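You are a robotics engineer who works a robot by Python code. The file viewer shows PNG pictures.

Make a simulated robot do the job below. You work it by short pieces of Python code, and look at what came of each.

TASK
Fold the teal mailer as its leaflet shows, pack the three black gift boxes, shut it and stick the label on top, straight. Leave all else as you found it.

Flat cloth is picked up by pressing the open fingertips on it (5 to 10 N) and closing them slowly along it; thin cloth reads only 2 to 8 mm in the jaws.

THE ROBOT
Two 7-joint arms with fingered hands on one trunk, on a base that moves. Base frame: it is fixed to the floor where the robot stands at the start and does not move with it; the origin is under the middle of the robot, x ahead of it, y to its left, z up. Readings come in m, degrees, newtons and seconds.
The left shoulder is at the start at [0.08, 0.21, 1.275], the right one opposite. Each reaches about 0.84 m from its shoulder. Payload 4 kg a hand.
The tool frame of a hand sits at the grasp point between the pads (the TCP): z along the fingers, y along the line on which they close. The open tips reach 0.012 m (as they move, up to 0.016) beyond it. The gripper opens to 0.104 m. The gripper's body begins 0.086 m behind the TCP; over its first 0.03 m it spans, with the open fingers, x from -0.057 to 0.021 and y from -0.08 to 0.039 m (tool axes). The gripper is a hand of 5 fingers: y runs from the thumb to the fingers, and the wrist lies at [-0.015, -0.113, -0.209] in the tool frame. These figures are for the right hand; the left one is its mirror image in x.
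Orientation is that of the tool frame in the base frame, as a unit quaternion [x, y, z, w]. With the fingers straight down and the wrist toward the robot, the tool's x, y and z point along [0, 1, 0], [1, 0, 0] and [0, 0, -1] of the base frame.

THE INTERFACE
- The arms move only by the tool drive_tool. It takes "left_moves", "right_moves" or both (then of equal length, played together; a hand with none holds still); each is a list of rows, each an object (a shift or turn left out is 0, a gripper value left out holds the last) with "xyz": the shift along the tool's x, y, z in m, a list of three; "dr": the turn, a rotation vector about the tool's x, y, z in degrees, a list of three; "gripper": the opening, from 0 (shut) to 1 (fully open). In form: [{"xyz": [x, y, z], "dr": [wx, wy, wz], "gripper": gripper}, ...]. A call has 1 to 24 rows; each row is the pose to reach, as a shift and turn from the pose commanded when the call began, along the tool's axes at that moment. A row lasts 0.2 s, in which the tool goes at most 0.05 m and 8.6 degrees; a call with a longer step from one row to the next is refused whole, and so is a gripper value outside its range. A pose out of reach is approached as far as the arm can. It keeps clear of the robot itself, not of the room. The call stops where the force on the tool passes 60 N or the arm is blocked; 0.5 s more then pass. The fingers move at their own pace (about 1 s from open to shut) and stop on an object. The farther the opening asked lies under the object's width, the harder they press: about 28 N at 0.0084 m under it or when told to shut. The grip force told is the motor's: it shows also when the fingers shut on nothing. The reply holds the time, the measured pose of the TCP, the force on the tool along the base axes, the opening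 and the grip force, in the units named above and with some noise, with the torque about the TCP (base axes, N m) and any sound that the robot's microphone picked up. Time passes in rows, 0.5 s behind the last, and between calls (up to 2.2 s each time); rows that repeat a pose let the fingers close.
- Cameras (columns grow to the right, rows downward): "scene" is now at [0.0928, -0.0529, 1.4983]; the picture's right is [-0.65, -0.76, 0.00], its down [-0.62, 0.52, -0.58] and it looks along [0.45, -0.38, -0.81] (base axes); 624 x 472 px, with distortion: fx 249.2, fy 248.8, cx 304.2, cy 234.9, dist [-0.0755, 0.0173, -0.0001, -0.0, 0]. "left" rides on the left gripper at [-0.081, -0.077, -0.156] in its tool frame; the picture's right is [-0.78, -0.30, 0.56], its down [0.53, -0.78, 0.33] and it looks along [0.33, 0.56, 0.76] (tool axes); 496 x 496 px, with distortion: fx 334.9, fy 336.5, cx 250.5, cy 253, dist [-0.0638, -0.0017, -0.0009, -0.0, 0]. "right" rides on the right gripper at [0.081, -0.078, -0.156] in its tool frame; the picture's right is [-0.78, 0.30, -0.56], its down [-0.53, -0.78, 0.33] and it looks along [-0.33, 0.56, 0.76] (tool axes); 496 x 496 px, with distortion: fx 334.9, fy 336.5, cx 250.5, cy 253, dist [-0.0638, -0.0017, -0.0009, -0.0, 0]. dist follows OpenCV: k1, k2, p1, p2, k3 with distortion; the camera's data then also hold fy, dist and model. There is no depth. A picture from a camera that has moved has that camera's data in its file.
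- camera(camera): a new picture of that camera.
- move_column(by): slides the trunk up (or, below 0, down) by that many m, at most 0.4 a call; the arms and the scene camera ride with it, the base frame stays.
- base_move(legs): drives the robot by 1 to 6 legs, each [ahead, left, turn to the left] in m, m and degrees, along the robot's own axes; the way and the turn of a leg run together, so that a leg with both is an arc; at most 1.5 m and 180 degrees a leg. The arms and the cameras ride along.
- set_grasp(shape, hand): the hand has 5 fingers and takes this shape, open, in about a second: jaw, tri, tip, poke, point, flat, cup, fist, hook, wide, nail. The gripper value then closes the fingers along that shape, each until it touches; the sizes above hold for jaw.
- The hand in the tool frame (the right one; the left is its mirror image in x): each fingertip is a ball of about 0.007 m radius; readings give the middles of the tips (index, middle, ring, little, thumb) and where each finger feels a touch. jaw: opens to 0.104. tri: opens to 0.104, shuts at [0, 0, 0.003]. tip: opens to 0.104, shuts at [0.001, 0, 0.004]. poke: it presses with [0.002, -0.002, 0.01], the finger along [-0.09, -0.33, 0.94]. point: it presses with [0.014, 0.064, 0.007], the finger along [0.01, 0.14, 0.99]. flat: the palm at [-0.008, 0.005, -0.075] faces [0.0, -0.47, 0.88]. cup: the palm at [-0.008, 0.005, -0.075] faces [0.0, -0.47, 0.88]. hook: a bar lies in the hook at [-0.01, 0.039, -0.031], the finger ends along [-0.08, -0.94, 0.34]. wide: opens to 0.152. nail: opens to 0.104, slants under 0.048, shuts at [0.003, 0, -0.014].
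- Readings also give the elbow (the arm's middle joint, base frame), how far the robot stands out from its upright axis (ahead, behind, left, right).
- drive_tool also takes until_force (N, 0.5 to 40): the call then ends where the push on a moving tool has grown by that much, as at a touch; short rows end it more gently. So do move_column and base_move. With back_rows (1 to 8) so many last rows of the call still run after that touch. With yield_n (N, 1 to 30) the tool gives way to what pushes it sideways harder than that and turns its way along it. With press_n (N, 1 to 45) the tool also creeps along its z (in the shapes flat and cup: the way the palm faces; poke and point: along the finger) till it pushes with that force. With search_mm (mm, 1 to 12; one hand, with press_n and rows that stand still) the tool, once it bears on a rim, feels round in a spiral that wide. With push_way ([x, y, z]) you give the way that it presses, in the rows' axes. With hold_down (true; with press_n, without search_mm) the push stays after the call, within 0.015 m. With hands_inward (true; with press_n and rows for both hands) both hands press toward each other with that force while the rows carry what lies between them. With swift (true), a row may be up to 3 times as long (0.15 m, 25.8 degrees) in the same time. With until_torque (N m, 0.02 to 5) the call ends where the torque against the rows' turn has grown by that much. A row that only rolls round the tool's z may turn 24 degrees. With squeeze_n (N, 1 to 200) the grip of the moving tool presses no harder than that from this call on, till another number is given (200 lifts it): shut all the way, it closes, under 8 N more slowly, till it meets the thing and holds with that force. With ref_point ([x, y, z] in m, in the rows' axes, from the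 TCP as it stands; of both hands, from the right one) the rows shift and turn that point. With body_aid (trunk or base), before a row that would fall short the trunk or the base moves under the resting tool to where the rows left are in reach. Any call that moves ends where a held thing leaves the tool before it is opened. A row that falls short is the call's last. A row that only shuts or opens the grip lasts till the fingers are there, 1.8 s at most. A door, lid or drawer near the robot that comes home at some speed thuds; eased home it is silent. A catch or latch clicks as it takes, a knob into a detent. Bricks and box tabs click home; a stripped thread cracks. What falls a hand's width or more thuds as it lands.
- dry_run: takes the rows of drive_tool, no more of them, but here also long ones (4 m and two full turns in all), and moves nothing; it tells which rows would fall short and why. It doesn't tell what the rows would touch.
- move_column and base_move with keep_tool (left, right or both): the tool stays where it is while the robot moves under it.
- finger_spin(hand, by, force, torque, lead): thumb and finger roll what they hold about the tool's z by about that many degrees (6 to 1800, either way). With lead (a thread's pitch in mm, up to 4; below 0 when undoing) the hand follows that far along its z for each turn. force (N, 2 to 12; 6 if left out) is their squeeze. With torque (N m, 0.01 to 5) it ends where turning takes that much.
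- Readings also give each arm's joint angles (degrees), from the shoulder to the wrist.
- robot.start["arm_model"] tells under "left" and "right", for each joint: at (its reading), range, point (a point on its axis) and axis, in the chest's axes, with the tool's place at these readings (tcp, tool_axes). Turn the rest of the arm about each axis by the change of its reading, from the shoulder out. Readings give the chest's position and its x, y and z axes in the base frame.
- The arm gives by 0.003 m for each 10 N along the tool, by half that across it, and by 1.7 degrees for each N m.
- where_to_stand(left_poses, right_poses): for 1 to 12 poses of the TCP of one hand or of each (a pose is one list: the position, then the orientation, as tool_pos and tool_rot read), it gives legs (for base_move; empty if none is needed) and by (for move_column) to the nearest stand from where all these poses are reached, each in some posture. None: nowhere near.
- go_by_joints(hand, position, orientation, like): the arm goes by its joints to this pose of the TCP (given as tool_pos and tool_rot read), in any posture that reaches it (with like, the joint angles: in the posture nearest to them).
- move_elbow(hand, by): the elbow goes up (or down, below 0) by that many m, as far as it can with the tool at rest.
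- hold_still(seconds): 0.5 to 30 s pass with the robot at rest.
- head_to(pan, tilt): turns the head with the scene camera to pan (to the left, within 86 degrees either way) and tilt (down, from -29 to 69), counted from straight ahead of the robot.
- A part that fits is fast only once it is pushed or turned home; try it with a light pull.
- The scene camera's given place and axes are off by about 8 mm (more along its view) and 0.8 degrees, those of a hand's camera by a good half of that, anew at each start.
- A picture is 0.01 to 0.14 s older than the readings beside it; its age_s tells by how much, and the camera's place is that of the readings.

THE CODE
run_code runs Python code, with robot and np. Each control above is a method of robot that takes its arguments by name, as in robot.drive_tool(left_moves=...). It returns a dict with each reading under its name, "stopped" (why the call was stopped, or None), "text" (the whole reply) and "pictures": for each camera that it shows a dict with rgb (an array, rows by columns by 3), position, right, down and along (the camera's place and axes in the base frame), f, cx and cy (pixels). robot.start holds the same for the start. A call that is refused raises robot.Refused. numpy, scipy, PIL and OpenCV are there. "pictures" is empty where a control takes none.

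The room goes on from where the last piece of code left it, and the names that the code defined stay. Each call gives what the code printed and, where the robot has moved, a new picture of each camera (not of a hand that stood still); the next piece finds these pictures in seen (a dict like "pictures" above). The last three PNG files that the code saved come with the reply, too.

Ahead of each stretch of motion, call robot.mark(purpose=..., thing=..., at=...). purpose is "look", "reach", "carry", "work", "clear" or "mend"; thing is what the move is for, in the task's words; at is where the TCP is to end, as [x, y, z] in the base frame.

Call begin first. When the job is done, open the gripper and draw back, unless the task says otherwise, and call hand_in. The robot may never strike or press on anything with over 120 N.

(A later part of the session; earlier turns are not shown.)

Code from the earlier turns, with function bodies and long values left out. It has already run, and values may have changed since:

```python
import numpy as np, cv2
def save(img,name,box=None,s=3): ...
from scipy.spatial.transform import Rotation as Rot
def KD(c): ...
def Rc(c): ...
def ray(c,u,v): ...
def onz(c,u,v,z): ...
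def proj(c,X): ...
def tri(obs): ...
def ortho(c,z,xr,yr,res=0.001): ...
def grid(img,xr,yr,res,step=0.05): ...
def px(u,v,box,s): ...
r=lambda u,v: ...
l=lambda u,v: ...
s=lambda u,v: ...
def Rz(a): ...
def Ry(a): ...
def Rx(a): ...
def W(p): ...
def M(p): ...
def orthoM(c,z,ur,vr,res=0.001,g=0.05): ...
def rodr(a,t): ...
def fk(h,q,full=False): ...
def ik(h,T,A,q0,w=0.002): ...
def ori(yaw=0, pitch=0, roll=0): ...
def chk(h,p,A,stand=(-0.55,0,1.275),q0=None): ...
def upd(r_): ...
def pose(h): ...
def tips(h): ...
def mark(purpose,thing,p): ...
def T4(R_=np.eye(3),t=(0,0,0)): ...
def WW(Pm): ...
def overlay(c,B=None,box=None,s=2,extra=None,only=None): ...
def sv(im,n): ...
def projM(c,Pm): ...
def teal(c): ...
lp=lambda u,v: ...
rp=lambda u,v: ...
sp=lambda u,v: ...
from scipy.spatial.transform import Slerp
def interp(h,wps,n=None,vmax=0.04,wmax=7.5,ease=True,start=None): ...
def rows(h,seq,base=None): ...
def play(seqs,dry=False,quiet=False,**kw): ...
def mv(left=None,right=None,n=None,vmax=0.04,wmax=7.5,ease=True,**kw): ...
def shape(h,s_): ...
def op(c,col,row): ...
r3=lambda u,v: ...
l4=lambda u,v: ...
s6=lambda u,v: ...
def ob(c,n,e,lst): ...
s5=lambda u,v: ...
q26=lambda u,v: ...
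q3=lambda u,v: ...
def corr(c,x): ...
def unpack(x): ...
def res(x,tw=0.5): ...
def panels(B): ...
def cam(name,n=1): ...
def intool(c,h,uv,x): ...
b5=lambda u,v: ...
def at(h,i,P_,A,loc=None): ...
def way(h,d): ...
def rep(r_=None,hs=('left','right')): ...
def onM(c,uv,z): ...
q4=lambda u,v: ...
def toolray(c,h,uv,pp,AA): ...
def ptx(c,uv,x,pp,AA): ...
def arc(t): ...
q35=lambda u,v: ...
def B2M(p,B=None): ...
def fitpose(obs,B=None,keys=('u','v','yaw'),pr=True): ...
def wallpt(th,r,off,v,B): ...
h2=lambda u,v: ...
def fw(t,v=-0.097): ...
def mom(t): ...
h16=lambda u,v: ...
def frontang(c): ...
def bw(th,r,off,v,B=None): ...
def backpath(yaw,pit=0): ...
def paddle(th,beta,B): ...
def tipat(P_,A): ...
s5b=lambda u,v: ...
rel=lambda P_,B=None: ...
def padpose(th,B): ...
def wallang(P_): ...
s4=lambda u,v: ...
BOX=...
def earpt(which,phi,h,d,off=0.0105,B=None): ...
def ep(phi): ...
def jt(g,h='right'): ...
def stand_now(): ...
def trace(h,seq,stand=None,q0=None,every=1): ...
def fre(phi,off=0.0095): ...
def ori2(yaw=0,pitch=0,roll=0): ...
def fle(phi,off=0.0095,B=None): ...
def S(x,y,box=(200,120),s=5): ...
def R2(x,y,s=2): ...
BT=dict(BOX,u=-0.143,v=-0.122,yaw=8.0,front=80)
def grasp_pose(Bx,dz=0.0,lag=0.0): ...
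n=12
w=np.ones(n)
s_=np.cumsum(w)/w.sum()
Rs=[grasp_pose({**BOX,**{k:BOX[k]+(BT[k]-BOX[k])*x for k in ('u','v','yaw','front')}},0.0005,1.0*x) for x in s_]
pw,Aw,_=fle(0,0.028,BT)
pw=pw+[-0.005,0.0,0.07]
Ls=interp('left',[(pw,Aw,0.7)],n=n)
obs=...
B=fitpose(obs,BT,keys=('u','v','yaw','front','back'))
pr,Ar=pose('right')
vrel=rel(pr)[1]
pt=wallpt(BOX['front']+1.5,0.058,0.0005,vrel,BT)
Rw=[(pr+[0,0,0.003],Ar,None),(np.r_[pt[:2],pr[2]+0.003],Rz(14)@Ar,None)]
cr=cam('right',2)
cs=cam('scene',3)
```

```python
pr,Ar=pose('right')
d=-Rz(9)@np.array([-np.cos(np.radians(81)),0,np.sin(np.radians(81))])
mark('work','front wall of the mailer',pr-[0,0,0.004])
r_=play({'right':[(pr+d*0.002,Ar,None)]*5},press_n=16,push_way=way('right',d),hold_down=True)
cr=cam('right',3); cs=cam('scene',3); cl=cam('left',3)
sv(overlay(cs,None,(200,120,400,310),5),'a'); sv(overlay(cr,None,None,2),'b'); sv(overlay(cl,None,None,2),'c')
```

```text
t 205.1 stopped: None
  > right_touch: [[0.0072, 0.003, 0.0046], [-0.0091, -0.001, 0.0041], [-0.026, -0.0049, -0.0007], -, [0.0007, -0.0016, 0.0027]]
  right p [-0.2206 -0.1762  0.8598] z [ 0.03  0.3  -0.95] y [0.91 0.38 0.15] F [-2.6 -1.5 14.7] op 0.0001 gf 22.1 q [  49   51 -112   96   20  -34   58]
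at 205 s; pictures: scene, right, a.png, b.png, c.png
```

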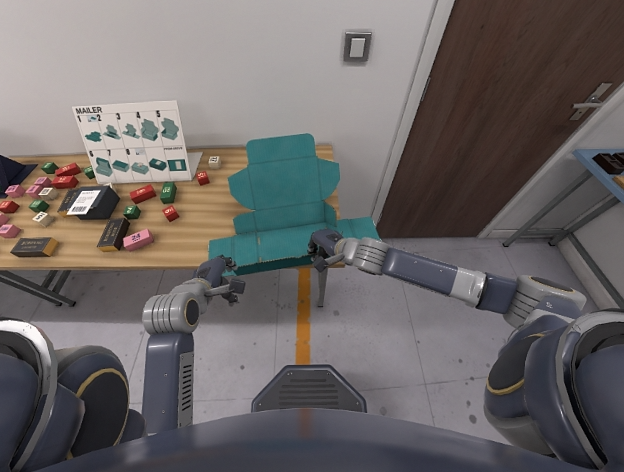

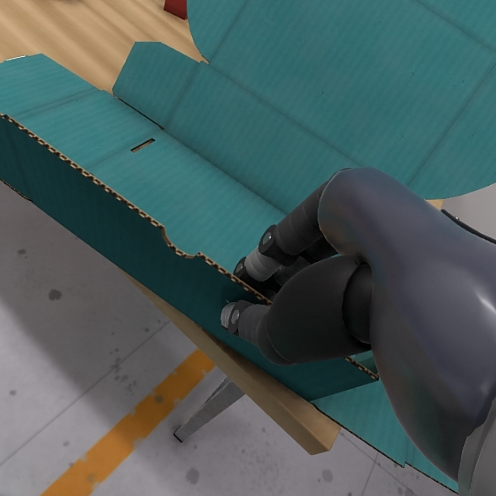

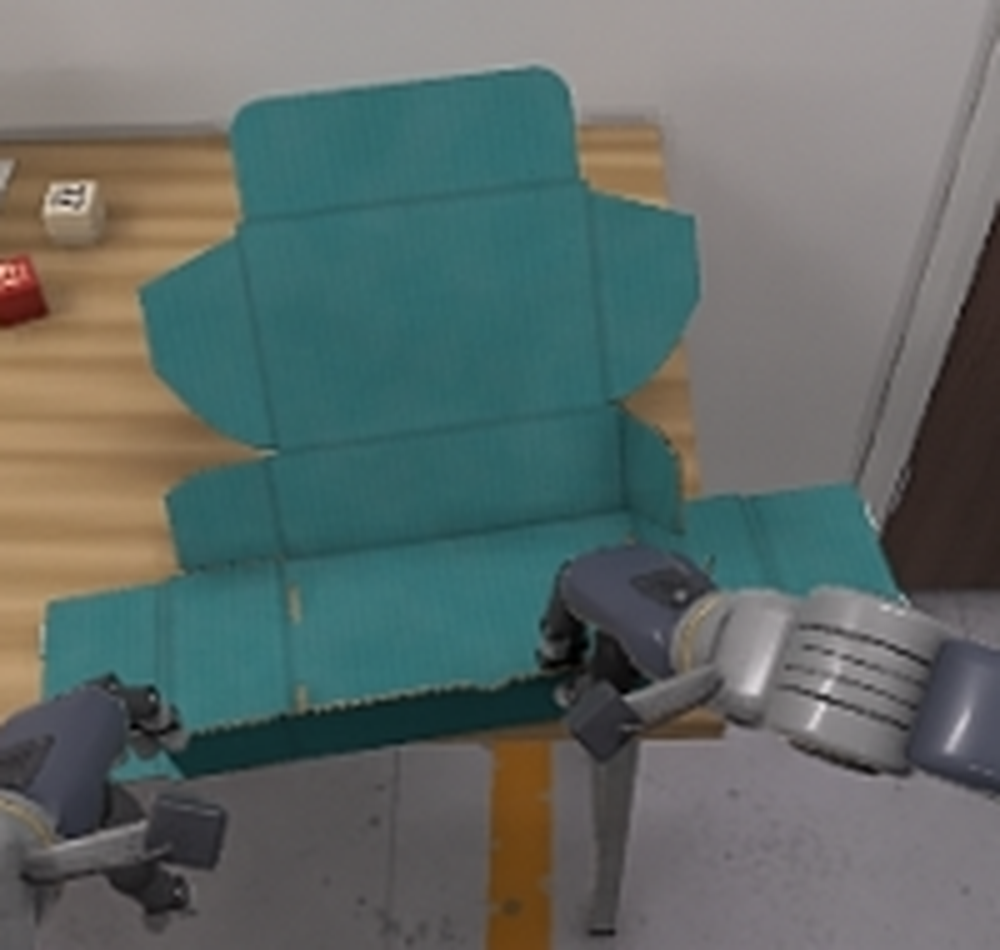

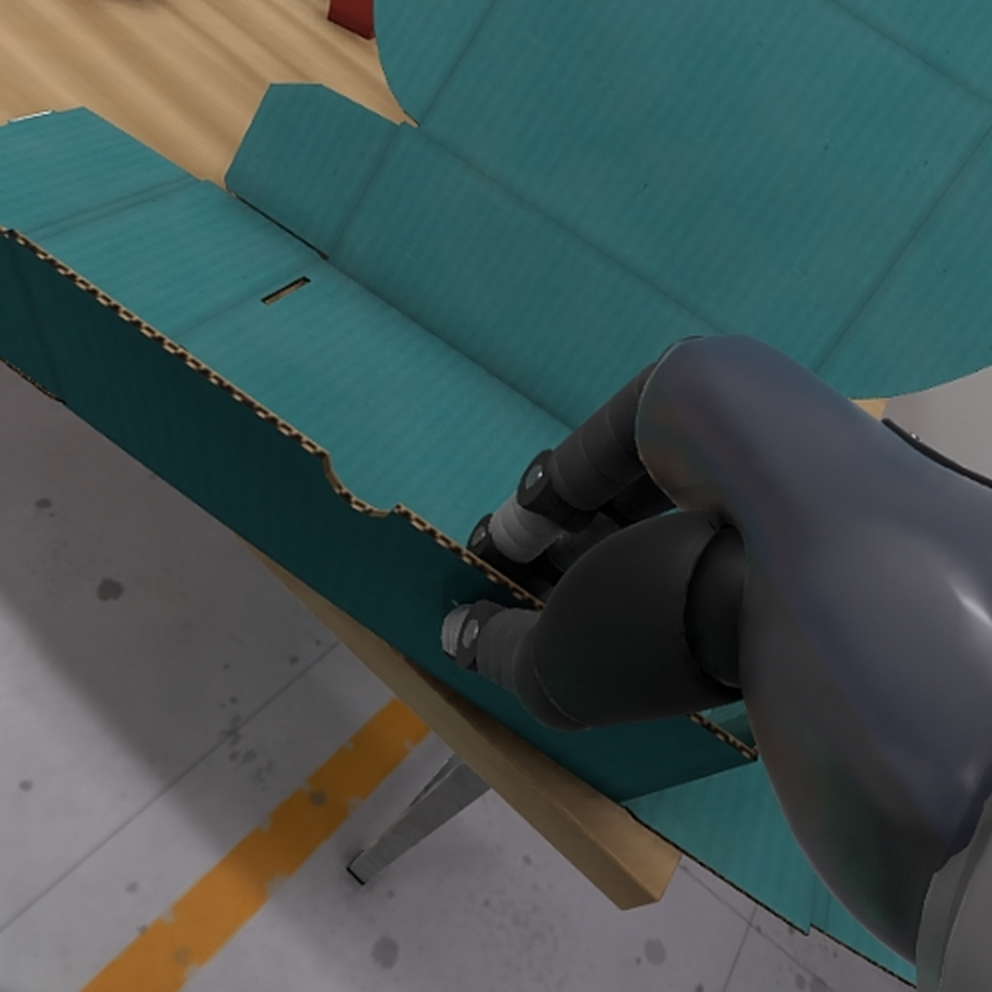

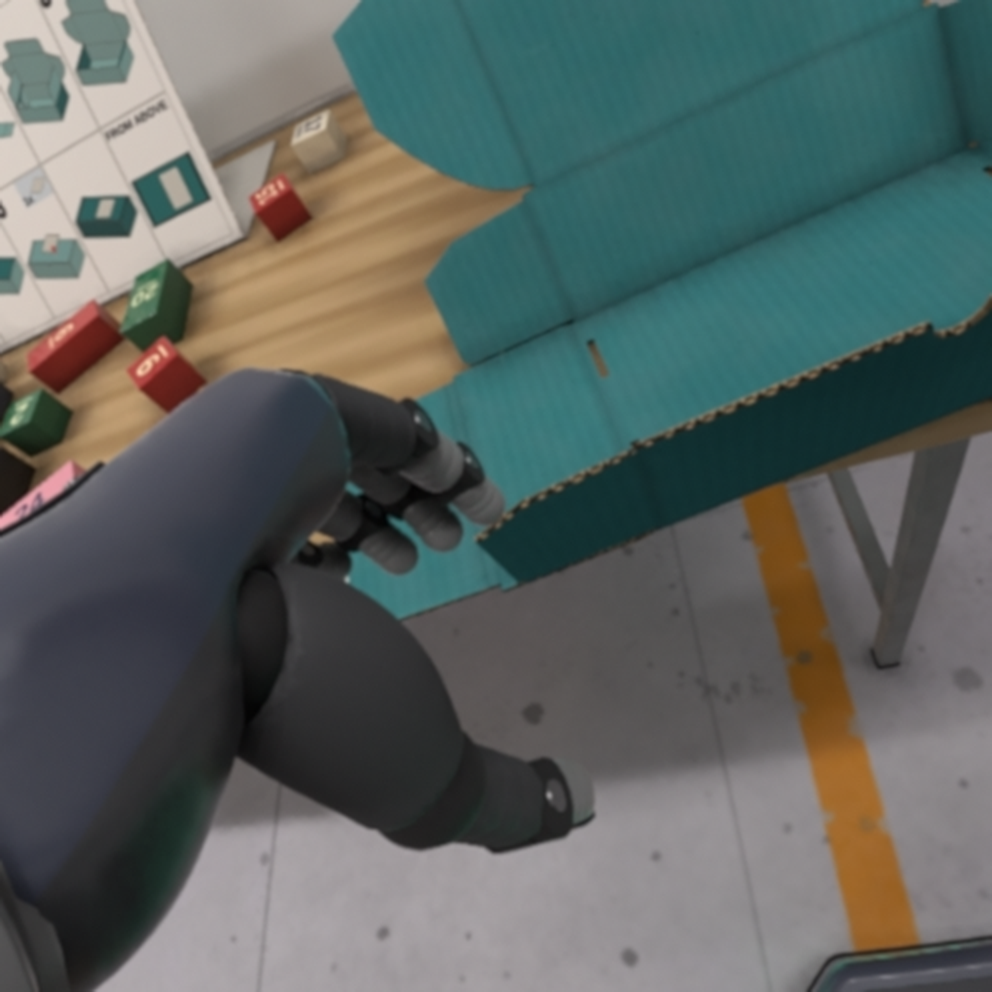

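```python
obs=[(cs,S(48,603),'il',2),(cs,S(856,483),'ir',2),(cs,S(139,292),'fl',5),(cs,S(695,215),'fr',5),
     (cr,R2(286,290),'slot0','c'),(cr,R2(83,107),'il',2),(cr,R2(326,455),'front',3),(cr,R2(399,508),'front',6),(cr,R2(403,123),'back',2),(cr,R2(808,935),'orr',3),
     (cl,R2(598,358),'slot0','c'),(cl,R2(502,591),'ol',3),(cl,R2(333,38),'fl',5),(cl,R2(427,282),'ebl',2),(cl,R2(928,327),'front',3)]
B=fitpose(obs,BT,keys=('u','v','yaw','front','back'))
BOX.update({k:B[k] for k in ('u','v','yaw','front','back')})
def fle(phi,off=0.0095):
    A=ori(BOX['yaw']+np.interp(phi,[0,130],[0,-8]),np.interp(phi,[0,90],[4,10]),-np.interp(phi,[0,130],[14,16]))
    g=0.7
    P_=earpt('fl',phi,0.048,np.interp(phi,[0,130],[0.050,0.042]),off)
    return P_-A@jt(g,'left')[0],A,g
pt,A,g=fle(0,0.026)
seq=interp('left',[(pt,A,g)],n=4)
sw=[fle(0,0.016)]+[fle(x) for x in (0,14,28,42,56,70,84,97,110,121,128,130)]
play({'left':seq+sw},dry=True)
for s_ in sw[::3]: print(np.round(rel(s_[0]+jt(0.7,'left')@s_[1].T)[[0,1,4]],3).tolist(), 'cam',np.round(rel(s_[0]+s_[1]@[-0.081,-0.077,-0.156]),3))
pr,Ar=pose('right'); print('Rcam',rel(pr+Ar@[0.081,-0.078,-0.156]))
```

```text
{'u': np.float64(-0.1465), 'v': np.float64(-0.1191), 'yaw': np.float64(9.1348), 'front': np.float64(82.946), 'back': np.float64(59.4329)} res [-0.3 -0.8 -0.2  0.5 -0.3 -0.9  1.   0.8 -0.3  1.8  1.6  1.3  0.2  0.7
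 -0.4 -0.2  0.6 -0.1 -3.1 -0.6 -0.3  1.8  1.   0.3 -0.3  0.4 -1.5 -0.1
  0.3 -1.4]
DRY 17 every row is in reach
left fingertips at the last pose, as now bent (base frame): [[0.369, -0.357, 0.853], [0.374, -0.341, 0.849], [0.378, -0.325, 0.847], [0.382, -0.306, 0.856], [0.287, -0.333, 0.838]]
[[-0.098, 0.17, 0.848], [-0.098, 0.186, 0.843], [-0.186, 0.174, 0.842]] cam [-0.229  0.133  1.012]
[[-0.068, 0.167, 0.852], [-0.068, 0.183, 0.847], [-0.156, 0.173, 0.843]] cam [-0.205  0.135  1.012]
[[-0.043, 0.144, 0.855], [-0.042, 0.16, 0.85], [-0.13, 0.153, 0.842]] cam [-0.188  0.119  1.009]
[[-0.039, 0.114, 0.856], [-0.037, 0.13, 0.85], [-0.125, 0.126, 0.84]] cam [-0.188  0.096  1.007]
[[-0.044, 0.1, 0.855], [-0.042, 0.116, 0.849], [-0.13, 0.114, 0.839]] cam [-0.194  0.086  1.006]
Rcam [-0.1913 -0.0329  1.0178]
at 205 s; pictures: scene
```

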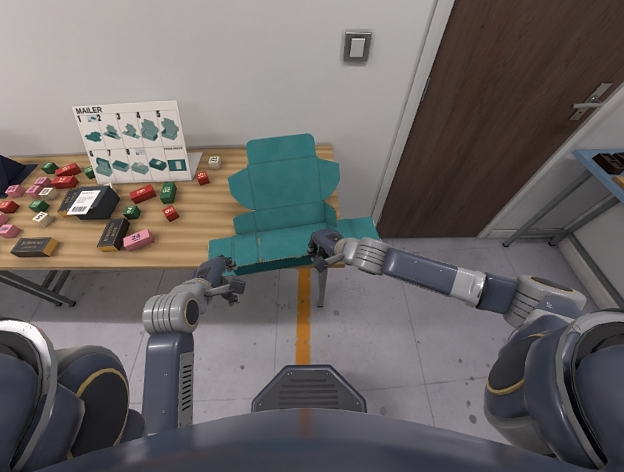

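```python
mark('reach','front-left ear of the mailer',pt)
r_=play({'left':seq},quiet=True)
mark('work','front-left ear of the mailer',sw[-1][0])
r_=play({'left':sw}); rep(None,('right',))
cr=cam('right',2); cl=cam('left',2)
sv(overlay(cr,dict(BOX,efl=130),None,1.6,only=['back','ebl','front','efl','floor','ol','il']),'a')
sv(overlay(cl,dict(BOX,efl=130),None,1.6,only=['back','ebl','front','efl','floor','ol','il']),'b')
```

```text
t 210.4 stopped: None
  > left_touch: [[-0.011, 0.0406, 0.0065], -, -, -, -]
  left p [-0.2498 -0.024   0.8485] z [ 0.18 -0.27 -0.95] y [0.98 0.07 0.17] F [0.5 1.1 0.3] op 0.0753 gf 0.0 q [  2 -14  -6 107  10 -45   7]
  right p [-0.22   -0.1763  0.8596] z [ 0.03  0.3  -0.95] y [0.91 0.38 0.15] F [-2.3 -1.6 14.6] op 0.0001 gf 21.7 q [  49   51 -112   96   20  -34   58]
at 210 s; pictures: scene, left, a.png, b.png
```

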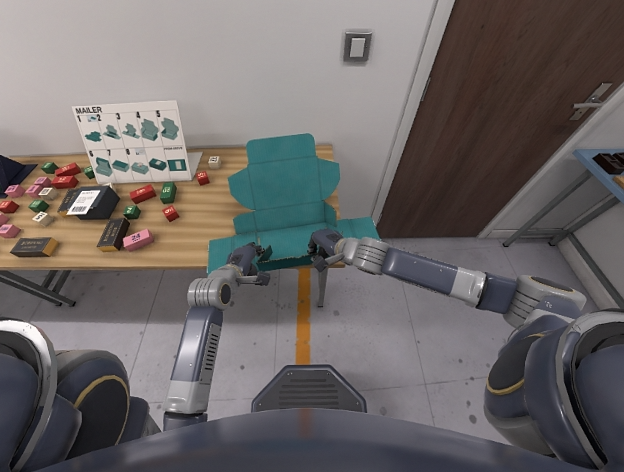

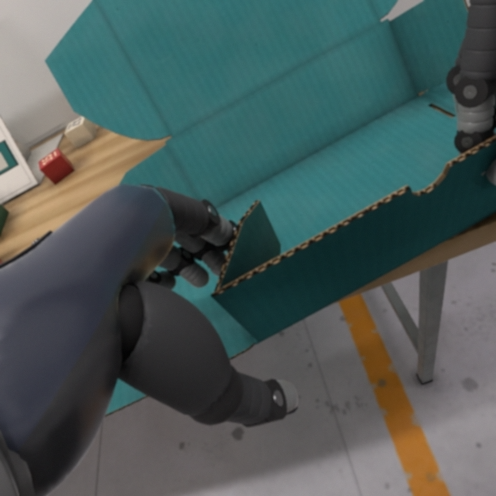

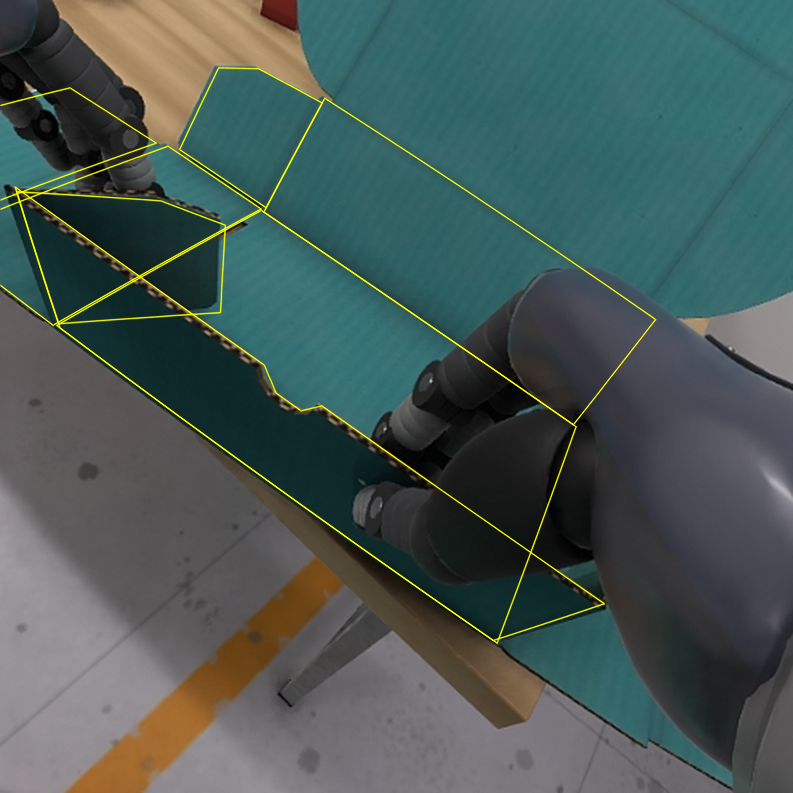

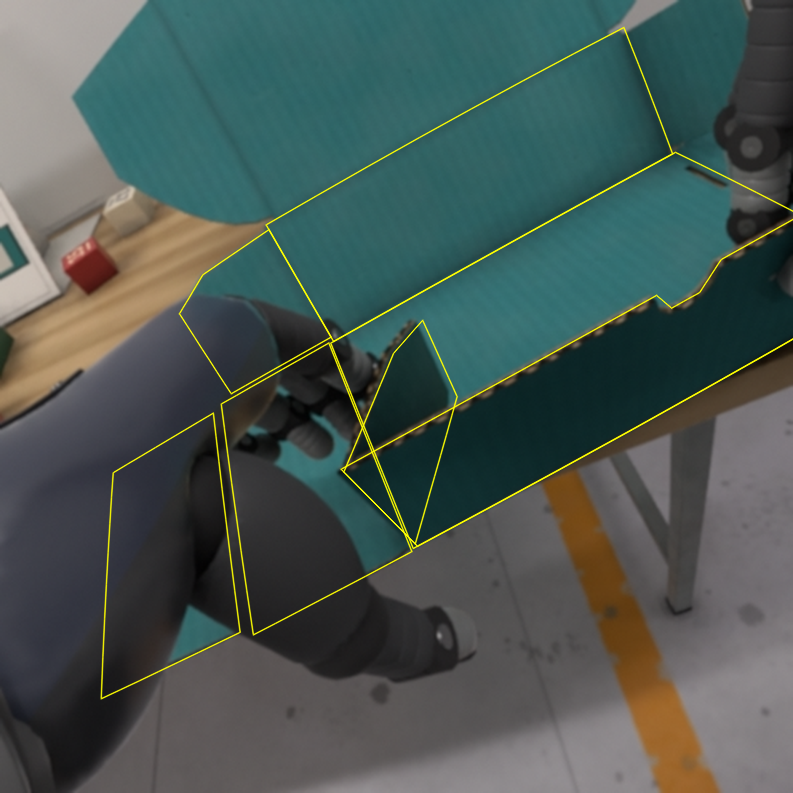

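```python
def handpts(h,g):
    T=jt(g,'right'); P=[];R_=[];N=[]
    def seg(a,b,r0,r1,nm,n=4):
        for t in np.linspace(0,1,n): P.append(np.array(a)*(1-t)+np.array(b)*t); R_.append(r0*(1-t)+r1*t); N.append(nm)
    for i,nm in enumerate(('idx','mid','ring','lit')):
        t=T[i]; x0=(0.012,-0.008,-0.028,-0.047)[i]; dz=t[2]-0.004
        a=np.array([x0,0.025,-0.06+dz*0.3]); b=np.array([(x0+t[0])/2,max(t[1]+0.008,0.03+0.45*t[1]),-0.033+dz*0.7]); c=np.array([t[0],t[1]+0.008,-0.012+dz])
        seg(a,b,0.011,0.009,nm); seg(b,c,0.009,0.008,nm); seg(c,t,0.008,0.007,nm+'_t',3)
    t=T[4]; b=np.array([0.003,min(t[1]-0.002,-0.022+0.55*t[1]),-0.042])
    seg([0.004,-0.035,-0.09],b,0.018,0.012,'th'); seg(b,t,0.011,0.007,'th_t',5)
    for x in (0.005,-0.017,-0.04): seg([x,0.015,-0.072],[x*0.6-0.006,-0.06,-0.13],0.018,0.02,'palm')
    seg([-0.015,-0.06,-0.14],[-0.015,-0.113,-0.209],0.035,0.05,'wrist',3)
    seg([0.081,-0.078,-0.156],[0.081,-0.085,-0.17],0.022,0.022,'cam',2)
    P=np.array(P)
    if h=='left': P=P*[-1,1,1]
    return P,np.array(R_),np.array(N)
def polyd(X,pl):
    n=np.cross(pl[1]-pl[0],pl[2]-pl[0]); 
    if np.linalg.norm(n)<1e-9: n=np.cross(pl[1]-pl[0],pl[-1]-pl[0])
    n/=np.linalg.norm(n); e1=(pl[1]-pl[0])/np.linalg.norm(pl[1]-pl[0]); e2=np.cross(n,e1)
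    q=np.c_[(pl-pl[0])@e1,(pl-pl[0])@e2].astype(np.float32)*1000
    d2=np.array([max(0,-cv2.pointPolygonTest(q,(float((x-pl[0])@e1*1000),float((x-pl[0])@e2*1000)),True))/1000 for x in X])
    return np.hypot(d2,(X-pl[0])@n)-0.0015
def clear(h,p,A,g,B=None,lim=0.012,skip=()):
    B=BOX if B is None else B
    P,R_,N=handpts(h,g); X=p+P@A.T; out={}
    for k,pl in panels(B).items():
        if k.startswith('slot') or k in skip: continue
        d=polyd(X,pl)-R_; i=d.argmin()
        if d[i]<lim: out[k]=(str(N[i]),int(round(d[i]*1000)))
    du=np.maximum(0,-0.219-X[:,0]); dv=np.maximum(0,-0.276-X[:,1]); dz=np.maximum(0,X[:,2]-0.8)
    d=np.sqrt(du**2+dv**2+dz**2)-R_; i=d.argmin()
    if d[i]<lim: out['table']=(str(N[i]),int(round(d[i]*1000)))
    return out
def frame(y,z):
    z=np.array(z,float); z/=np.linalg.norm(z); y=np.array(y,float); y=y-z*(y@z); y/=np.linalg.norm(y); return np.c_[np.cross(y,z),y,z]
BOX.update(efl=72,back=58)
def ble(phi,off=0.009):
    th=np.interp(phi,[0,15,70,130],[58,64,80,80]); Bx=dict(BOX,back=th,ebl=phi)
    t=np.radians(np.interp(phi,[0,70],[68,80])); er=np.array([np.cos(t),0,np.sin(t)]); no=np.array([np.sin(t),0,-np.cos(t)])
    a=np.radians(np.interp(phi,[0,130],[36,40])); z=-np.cos(a)*np.array([0,1,0])-np.sin(a)*er
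    Rr=Rot.from_rotvec(er*np.radians(np.interp(phi,[0,130],[12,36]))).as_matrix()
    A=Rz(BOX['yaw'])@Rr@frame(no,z); g=np.interp(phi,[0,130],[0.6,0.5])
    P_=earpt('bl',phi,0.050,np.interp(phi,[0,130],[0.055,0.044]),off,Bx)
    return (P_-A@jt(g,'left')[0],A,g),Bx
for phi,off in ((0,0.022),(0,0.009),(20,.009),(45,.009),(70,.009),(90,.009),(110,.009),(130,.009)):
    (p,A,g),Bx=ble(phi,off); print(phi,np.round(rel(p),3),clear('left',p,A,g,Bx),'wr',np.round(rel(p+A@[0.015,-0.113,-0.209]),2),'cam',np.round(rel(p+A@[-0.081,-0.077,-0.156]),2))
trace('left',[ble(x)[0] for x in (0,30,60,90,130)])
```

```text
0 [0.085 0.173 0.845] {'table': ('lit_t', 4)} wr [-0.01  0.32  1.  ] cam [0.06 0.23 1.03]
0 [0.074 0.173 0.852] {'ebl': ('idx_t', 1), 'table': ('lit_t', 11)} wr [-0.02  0.32  1.01] cam [0.05 0.23 1.03]
20 [0.052 0.169 0.861] {'ebl': ('idx_t', 1)} wr [-0.06  0.31  1.02] cam [0.01 0.22 1.04]
45 [0.027 0.156 0.865] {'efl': ('th_t', 1), 'ebl': ('idx_t', 1)} wr [-0.11  0.28  1.02] cam [-0.03  0.2   1.04]
70 [0.008 0.136 0.863] {'efl': ('th_t', -3), 'ebl': ('idx_t', 1)} wr [-0.14  0.25  1.01] cam [-0.06  0.17  1.04]
90 [0.005 0.118 0.863] {'efl': ('th_t', 9), 'ebl': ('idx_t', 1)} wr [-0.15  0.21  1.01] cam [-0.07  0.14  1.04]
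110 [0.008 0.1   0.863] {'ebl': ('idx_t', 0)} wr [-0.16  0.18  1.01] cam [-0.06  0.12  1.04]
130 [0.016 0.084 0.862] {'efl': ('palm', 1), 'ebl': ('idx_t', 0)} wr [-0.15  0.16  1.02] cam [-0.06  0.09  1.04]
0 [ 15  26   9  64  37 -68  16] 0.0 0.0 elb [-0.5   0.08  1.  ] wr [-0.22  0.2   1.01]
1 [ 12  14   8  80  34 -63  23] 0.0 0.0 elb [-0.55  0.06  0.98] wr [-0.27  0.16  1.02]
2 [  8   3   5  91  29 -52  31] 0.0 0.0 elb [-0.61  0.05  0.97] wr [-0.32  0.12  1.01]
3 [  3  -1   0  94  15 -45  49] 0.0 0.0 elb [-0.63  0.05  0.97] wr [-0.33  0.07  1.01]
4 [ -3   2  -6  92  -8 -46  76] 0.0 0.0 elb [-0.61  0.06  0.97] wr [-0.32  0.01  1.02]
at 210 s; pictures: none, as the robot has not moved
```

```python
def ble(phi,off=0.009):
    th=np.interp(phi,[0,15,70,130],[58,64,78,80]); Bx=dict(BOX,back=th,ebl=phi)
    t=np.radians(np.interp(phi,[0,70],[68,78])); er=np.array([np.cos(t),0,np.sin(t)]); no=np.array([np.sin(t),0,-np.cos(t)])
    a=np.radians(np.interp(phi,[0,130],[36,40])); z=-np.cos(a)*np.array([0,1,0])-np.sin(a)*er
    Rr=Rot.from_rotvec(er*np.radians(np.interp(phi,[0,130],[12,45]))).as_matrix()
    A=Rz(BOX['yaw'])@Rr@frame(no,z); g=np.interp(phi,[0,40,130],[0.45,0.24,0.24])
    P_=earpt('bl',phi,np.interp(phi,[0,60],[0.053,0.048]),np.interp(phi,[0,130],[0.055,0.044]),off,Bx)
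    return (P_-A@jt(g,'left')[0],A,g),Bx
def thumbclear(p,A,g,B,k,h='left'):
    P,R_,N=handpts(h,g); m=np.char.startswith(N,'th'); return int(1000*(polyd(p+P[m]@A.T,panels(B)[k])-R_[m]).min())
for phi,off in ((0,0.02),(0,0.009),(20,.009),(45,.009),(70,.009),(90,.009),(110,.009),(130,.009)):
    (p,A,g),Bx=ble(phi,off); print(phi,np.round(rel(p),3),clear('left',p,A,g,Bx,lim=0.015),thumbclear(p,A,g,Bx,'ebl'))
(ps,As,gs),_=ble(0,0.02)
p1,A1,_=fle(75); 
wp=[(p1+[0,0.004,0.008],A1,0.7),(B2M((-0.06,0.205,0.895)),Slerp([0,1],Rot.from_matrix([A1,As]))(0.4).as_matrix(),0.6),(ps-As[:,2]*0.05+[-0.01,0,0],As,0.5),(ps,As,gs)]
seq=interp('left',wp,vmax=0.035)
for p,A,g in seq: print(np.round(rel(p),3),clear('left',p,A,g,dict(BOX,efl=72)))
sw=[ble(x)[0] for x in (0,12,25,38,52,66,80,94,107,119,127,130)]
play({'left':seq+sw},dry=True)
```

```text
0 [0.092 0.175 0.846] {'ebl': ('idx_t', 12), 'table': ('lit_t', 7)} 31
0 [0.082 0.175 0.852] {'ebl': ('idx_t', 1), 'table': ('lit_t', 13)} 42
20 [0.064 0.172 0.859] {'ebl': ('idx_t', 1)} 32
45 [0.043 0.161 0.862] {'ebl': ('idx_t', 1)} 17
70 [0.024 0.141 0.86 ] {'efl': ('th_t', 5), 'ebl': ('idx_t', 1)} 10
90 [0.02  0.123 0.861] {'efl': ('th_t', 13), 'ebl': ('idx_t', 1)} 6
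110 [0.021 0.105 0.86 ] {'efl': ('lit_t', 12), 'ebl': ('idx_t', 0)} 4
130 [0.027 0.089 0.858] {'efl': ('palm', 0), 'ebl': ('idx_t', 0)} 7
[-0.086  0.128  0.852] {'efl': ('mid_t', -7)}
[-0.083  0.155  0.859] {'efl': ('idx_t', 4)}
[-0.077  0.177  0.873] {}
[-0.069  0.194  0.889] {}
[-0.059  0.206  0.895] {}
[-0.037  0.213  0.894] {}
[-0.001  0.216  0.891] {}
[0.038 0.217 0.887] {}
[0.071 0.217 0.881] {}
[0.088 0.214 0.874] {}
[0.092 0.189 0.856] {'ebl': ('idx_t', 8)}
[0.092 0.175 0.846] {'ebl': ('idx_t', 12), 'table': ('lit_t', 7)}
DRY 24 every row is in reach
left fingertips at the last pose, as now bent (base frame): [[0.477, -0.354, 0.853], [0.467, -0.346, 0.841], [0.458, -0.335, 0.833], [0.445, -0.318, 0.833], [0.404, -0.404, 0.862]]
at 210 s; pictures: scene
```

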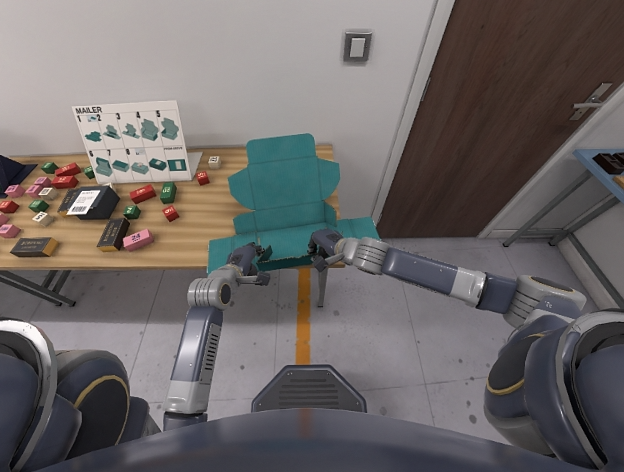

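```python
wp[-1]=(ps+[0,0,0.003],As,gs)
seq=interp('left',wp,vmax=0.035)
mark('reach','back-left ear of the mailer',ps)
r_=play({'left':seq})
print(np.round(rel(tips('left')),4))
cr=cam('right',2); cl=cam('left',2)
sv(overlay(cr,BOX,(0,0,330,330),2.5,only=['back','ebl','front','efl','floor','ol','il']),'a')
sv(overlay(cl,BOX,None,1.6,only=['back','ebl','front','efl','floor','ol','il']),'b')
```

```text
t 213.3 stopped: None
  left p [-0.0829  0.0671  0.8471] z [ 0.06 -0.79 -0.6 ] y [ 0.86  0.34 -0.37] F [ 0.3 -0.8 -0.3] op 0.046 gf 0.2 q [ 11  30  15  58  35 -68  13]
[[0.1211 0.1736 0.838 ]
 [0.1149 0.1827 0.8254]
 [0.1102 0.1953 0.8148]
 [0.1058 0.2139 0.8123]
 [0.0634 0.1654 0.8566]]
at 213 s; pictures: scene, left, a.png, b.png
```

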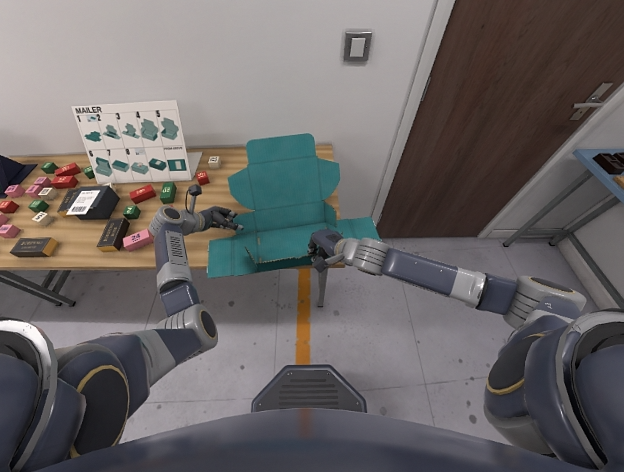

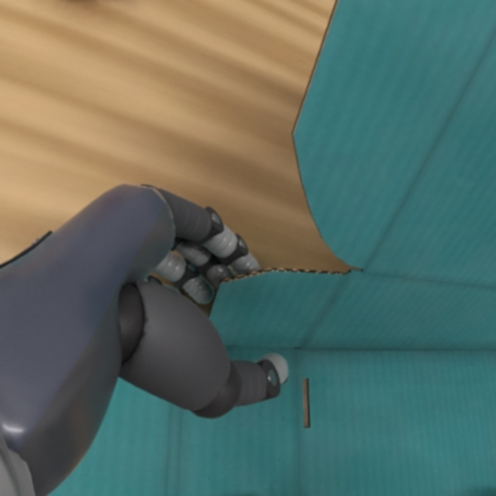

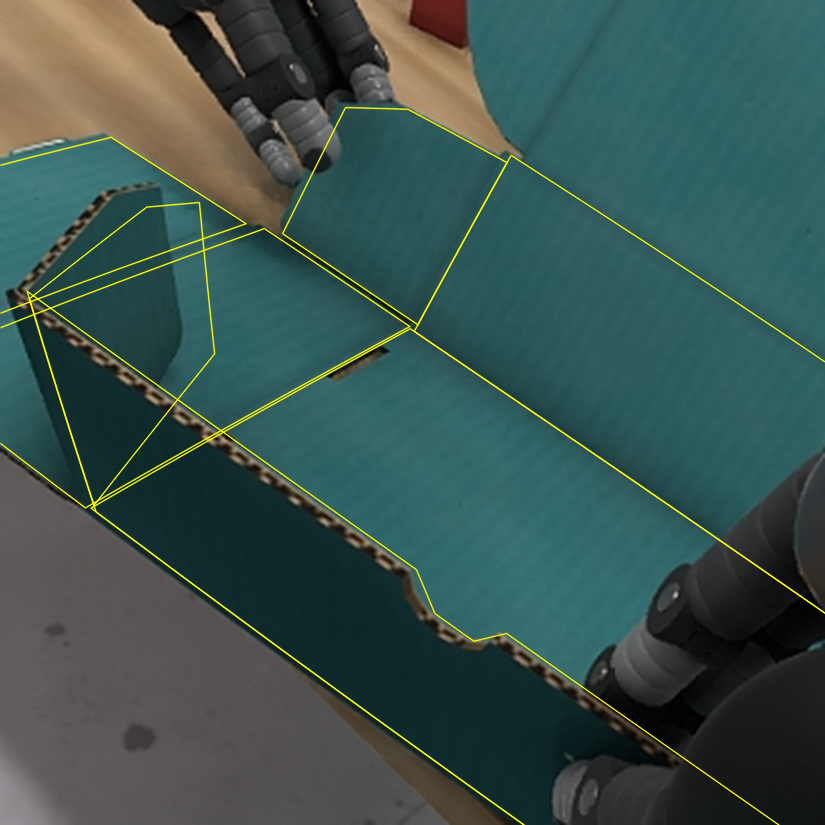

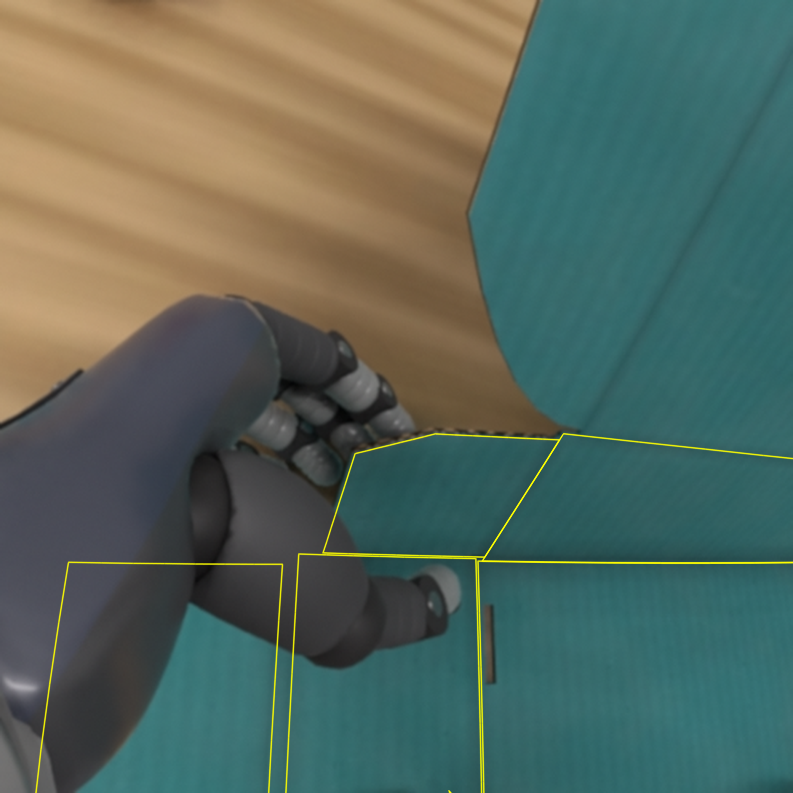

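```python
BOX['efl']=62
def ble(phi,off=0.009):
    th=np.interp(phi,[0,15,70,140],[59,65,78,80]); Bx=dict(BOX,back=th,ebl=phi)
    t=np.radians(np.interp(phi,[0,70],[68,78])); er=np.array([np.cos(t),0,np.sin(t)]); no=np.array([np.sin(t),0,-np.cos(t)])
    a=np.radians(np.interp(phi,[0,140],[36,48])); z=-np.cos(a)*np.array([0,1,0])-np.sin(a)*er
    Rr=Rot.from_rotvec(er*np.radians(np.interp(phi,[0,140],[12,50]))).as_matrix()
    A=Rz(BOX['yaw'])@Rr@frame(no,z); g=np.interp(phi,[0,40,90,140],[0.45,0.22,0.22,0.28])
    P_=earpt('bl',phi,np.interp(phi,[0,60],[0.054,0.048]),np.interp(phi,[0,140],[0.054,0.042]),off,Bx)
    return (P_-A@jt(g,'left')[0],A,g),Bx
for phi in (0,20,45,60,75,90,110,125,140):
    (p,A,g),Bx=ble(phi); print(phi,np.round(rel(p),3),clear('left',p,A,g,Bx,lim=0.015),thumbclear(p,A,g,Bx,'ebl'),np.round(rel(p+A@[-0.081,-0.077,-0.156]),2),np.round(rel(p+A@[0.015,-0.113,-0.209]),2))
sw=[ble(x)[0] for x in (0,12,25,38,52,66,80,94,107,119,129,136,140)]
play({'left':sw},dry=True)
```

```text
0 [0.082 0.174 0.853] {'ebl': ('idx_t', 1), 'table': ('lit_t', 14)} 42 [0.06 0.23 1.03] [-0.01  0.32  1.01]
20 [0.064 0.171 0.86 ] {'ebl': ('idx_t', 1)} 31 [0.03 0.22 1.04] [-0.05  0.3   1.02]
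45 [0.045 0.16  0.862] {'ebl': ('idx_t', 1)} 15 [-0.01  0.19  1.04] [-0.09  0.27  1.03]
60 [0.032 0.149 0.861] {'ebl': ('idx_t', 1)} 11 [-0.03  0.17  1.04] [-0.11  0.24  1.03]
75 [0.024 0.137 0.861] {'ebl': ('idx_t', 1)} 7 [-0.04  0.15  1.04] [-0.13  0.21  1.03]
90 [0.022 0.123 0.861] {'ebl': ('idx_t', 1)} 3 [-0.04  0.12  1.04] [-0.13  0.19  1.03]
110 [0.022 0.105 0.861] {'efl': ('palm', 11), 'ebl': ('idx_t', 0)} 3 [-0.03  0.09  1.04] [-0.13  0.15  1.04]
125 [0.026 0.092 0.86 ] {'efl': ('palm', 6), 'ebl': ('idx_t', 0)} 6 [-0.02  0.07  1.04] [-0.13  0.12  1.04]
140 [0.032 0.081 0.858] {'efl': ('lit', 7), 'ebl': ('idx_t', 0)} 11 [-0.01  0.05  1.04] [-0.12  0.09  1.04]
DRY 13 every row is in reach
left fingertips at the last pose, as now bent (base frame): [[0.468, -0.368, 0.855], [0.458, -0.359, 0.846], [0.448, -0.347, 0.84], [0.435, -0.332, 0.842], [0.421, -0.406, 0.861]]
at 213 s; pictures: scene
```

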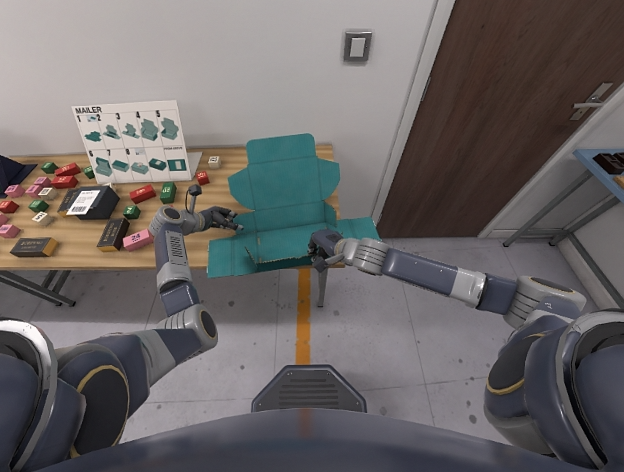

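```python
mark('work','back-left ear of the mailer',sw[-1][0])
r_=play({'left':sw}); rep(None,('right',))
print(np.round(rel(tips('left')),4))
cr=cam('right',2); cl=cam('left',2); cs=cam('scene',2)
Bx=dict(BOX,back=80,ebl=140)
sv(overlay(cr,Bx,None,1.6,only=['back','ebl','front','efl','floor','ol','il','lid']),'a')
sv(overlay(cl,Bx,None,1.6,only=['back','ebl','front','efl','floor','ol','il','lid']),'b')
```

```text
t 216.4 stopped: None
  > left_touch: [[-0.0082, 0.0282, 0.0099], -, -, [0.0511, 0.0231, -0.052], [-0.0006, -0.0016, -0.0038]]
  left p [-0.128  -0.0322  0.8603] z [ 0.42 -0.36 -0.84] y [ 0.49  0.86 -0.12] F [-1.2  4.4  1.3] op 0.0302 gf 0.0 q [-19  12   1  86 -27 -66  95]
  right p [-0.2199 -0.1767  0.8594] z [ 0.03  0.3  -0.95] y [0.91 0.37 0.15] F [-2.9 -2.7 14.5] op 0.0001 gf 21.8 q [  49   51 -112   96   20  -34   58]
[[0.0523 0.1019 0.8566]
 [0.0353 0.1005 0.8516]
 [0.0257 0.1114 0.8446]
 [0.012  0.1265 0.8446]
 [0.0312 0.0783 0.8646]]
at 216 s; pictures: scene, left, a.png, b.png
```

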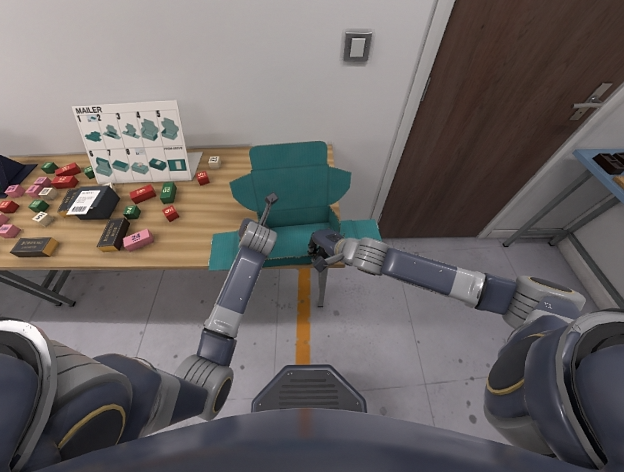

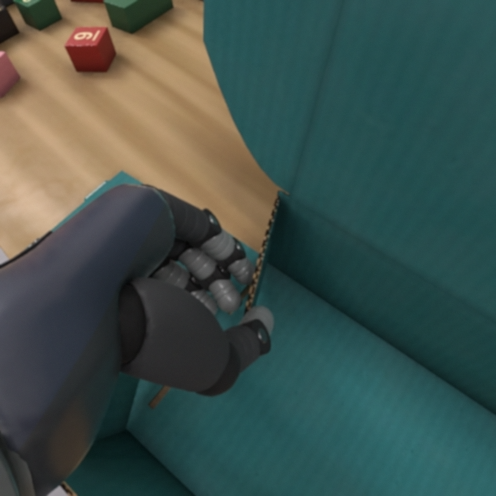

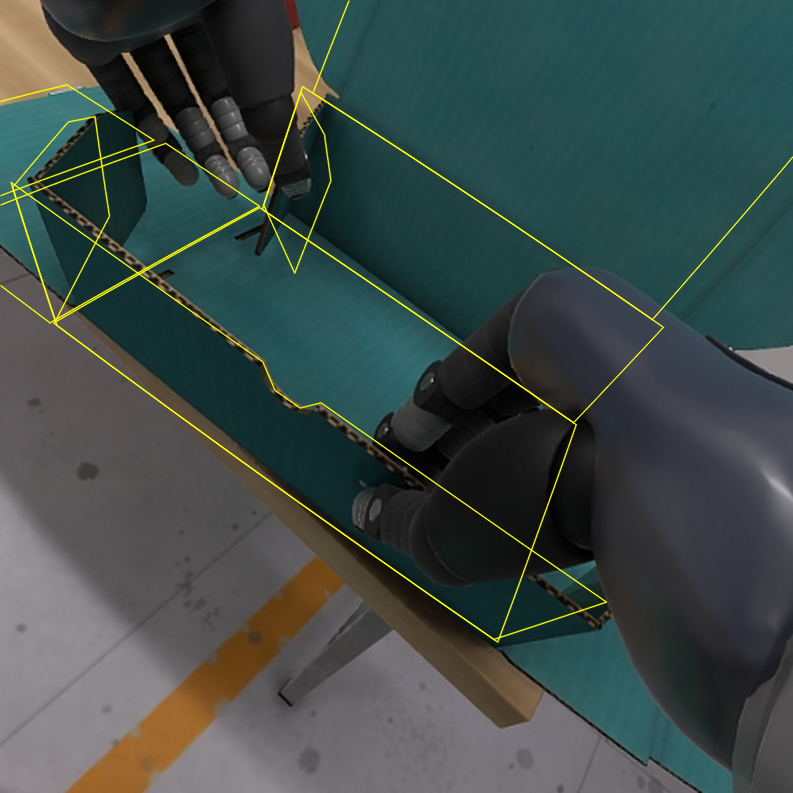

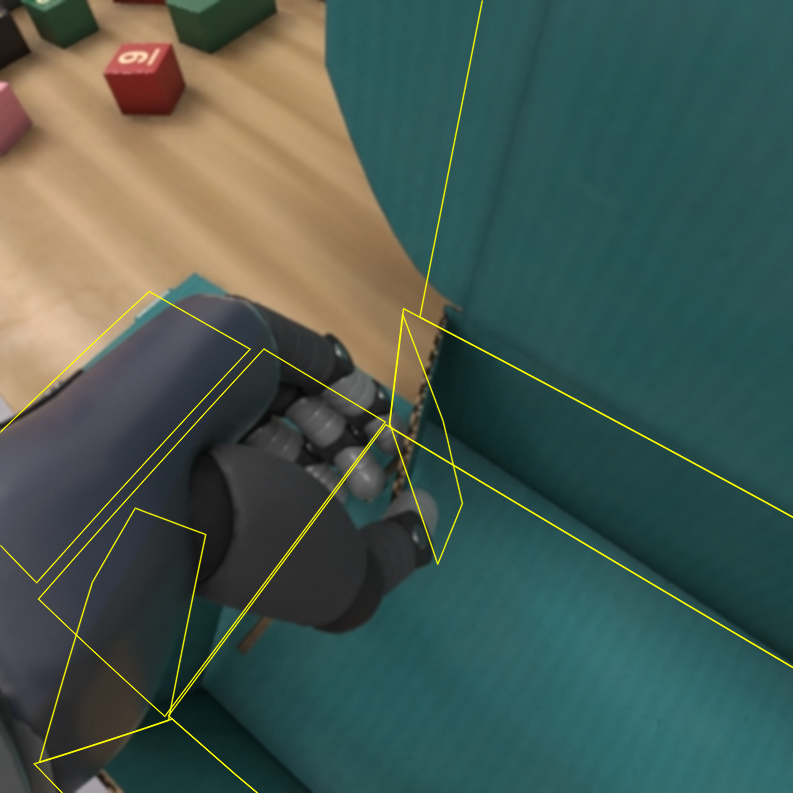

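```python
cr=cam('right',3); cl=cam('left',3); cs=cam('scene',3)
sv(overlay(cs,None,(200,120,400,310),5),'a'); sv(overlay(cr,None,None,2),'b'); sv(overlay(cl,None,None,2),'c')
```

```text
at 216 s; pictures: a.png, b.png, c.png
```

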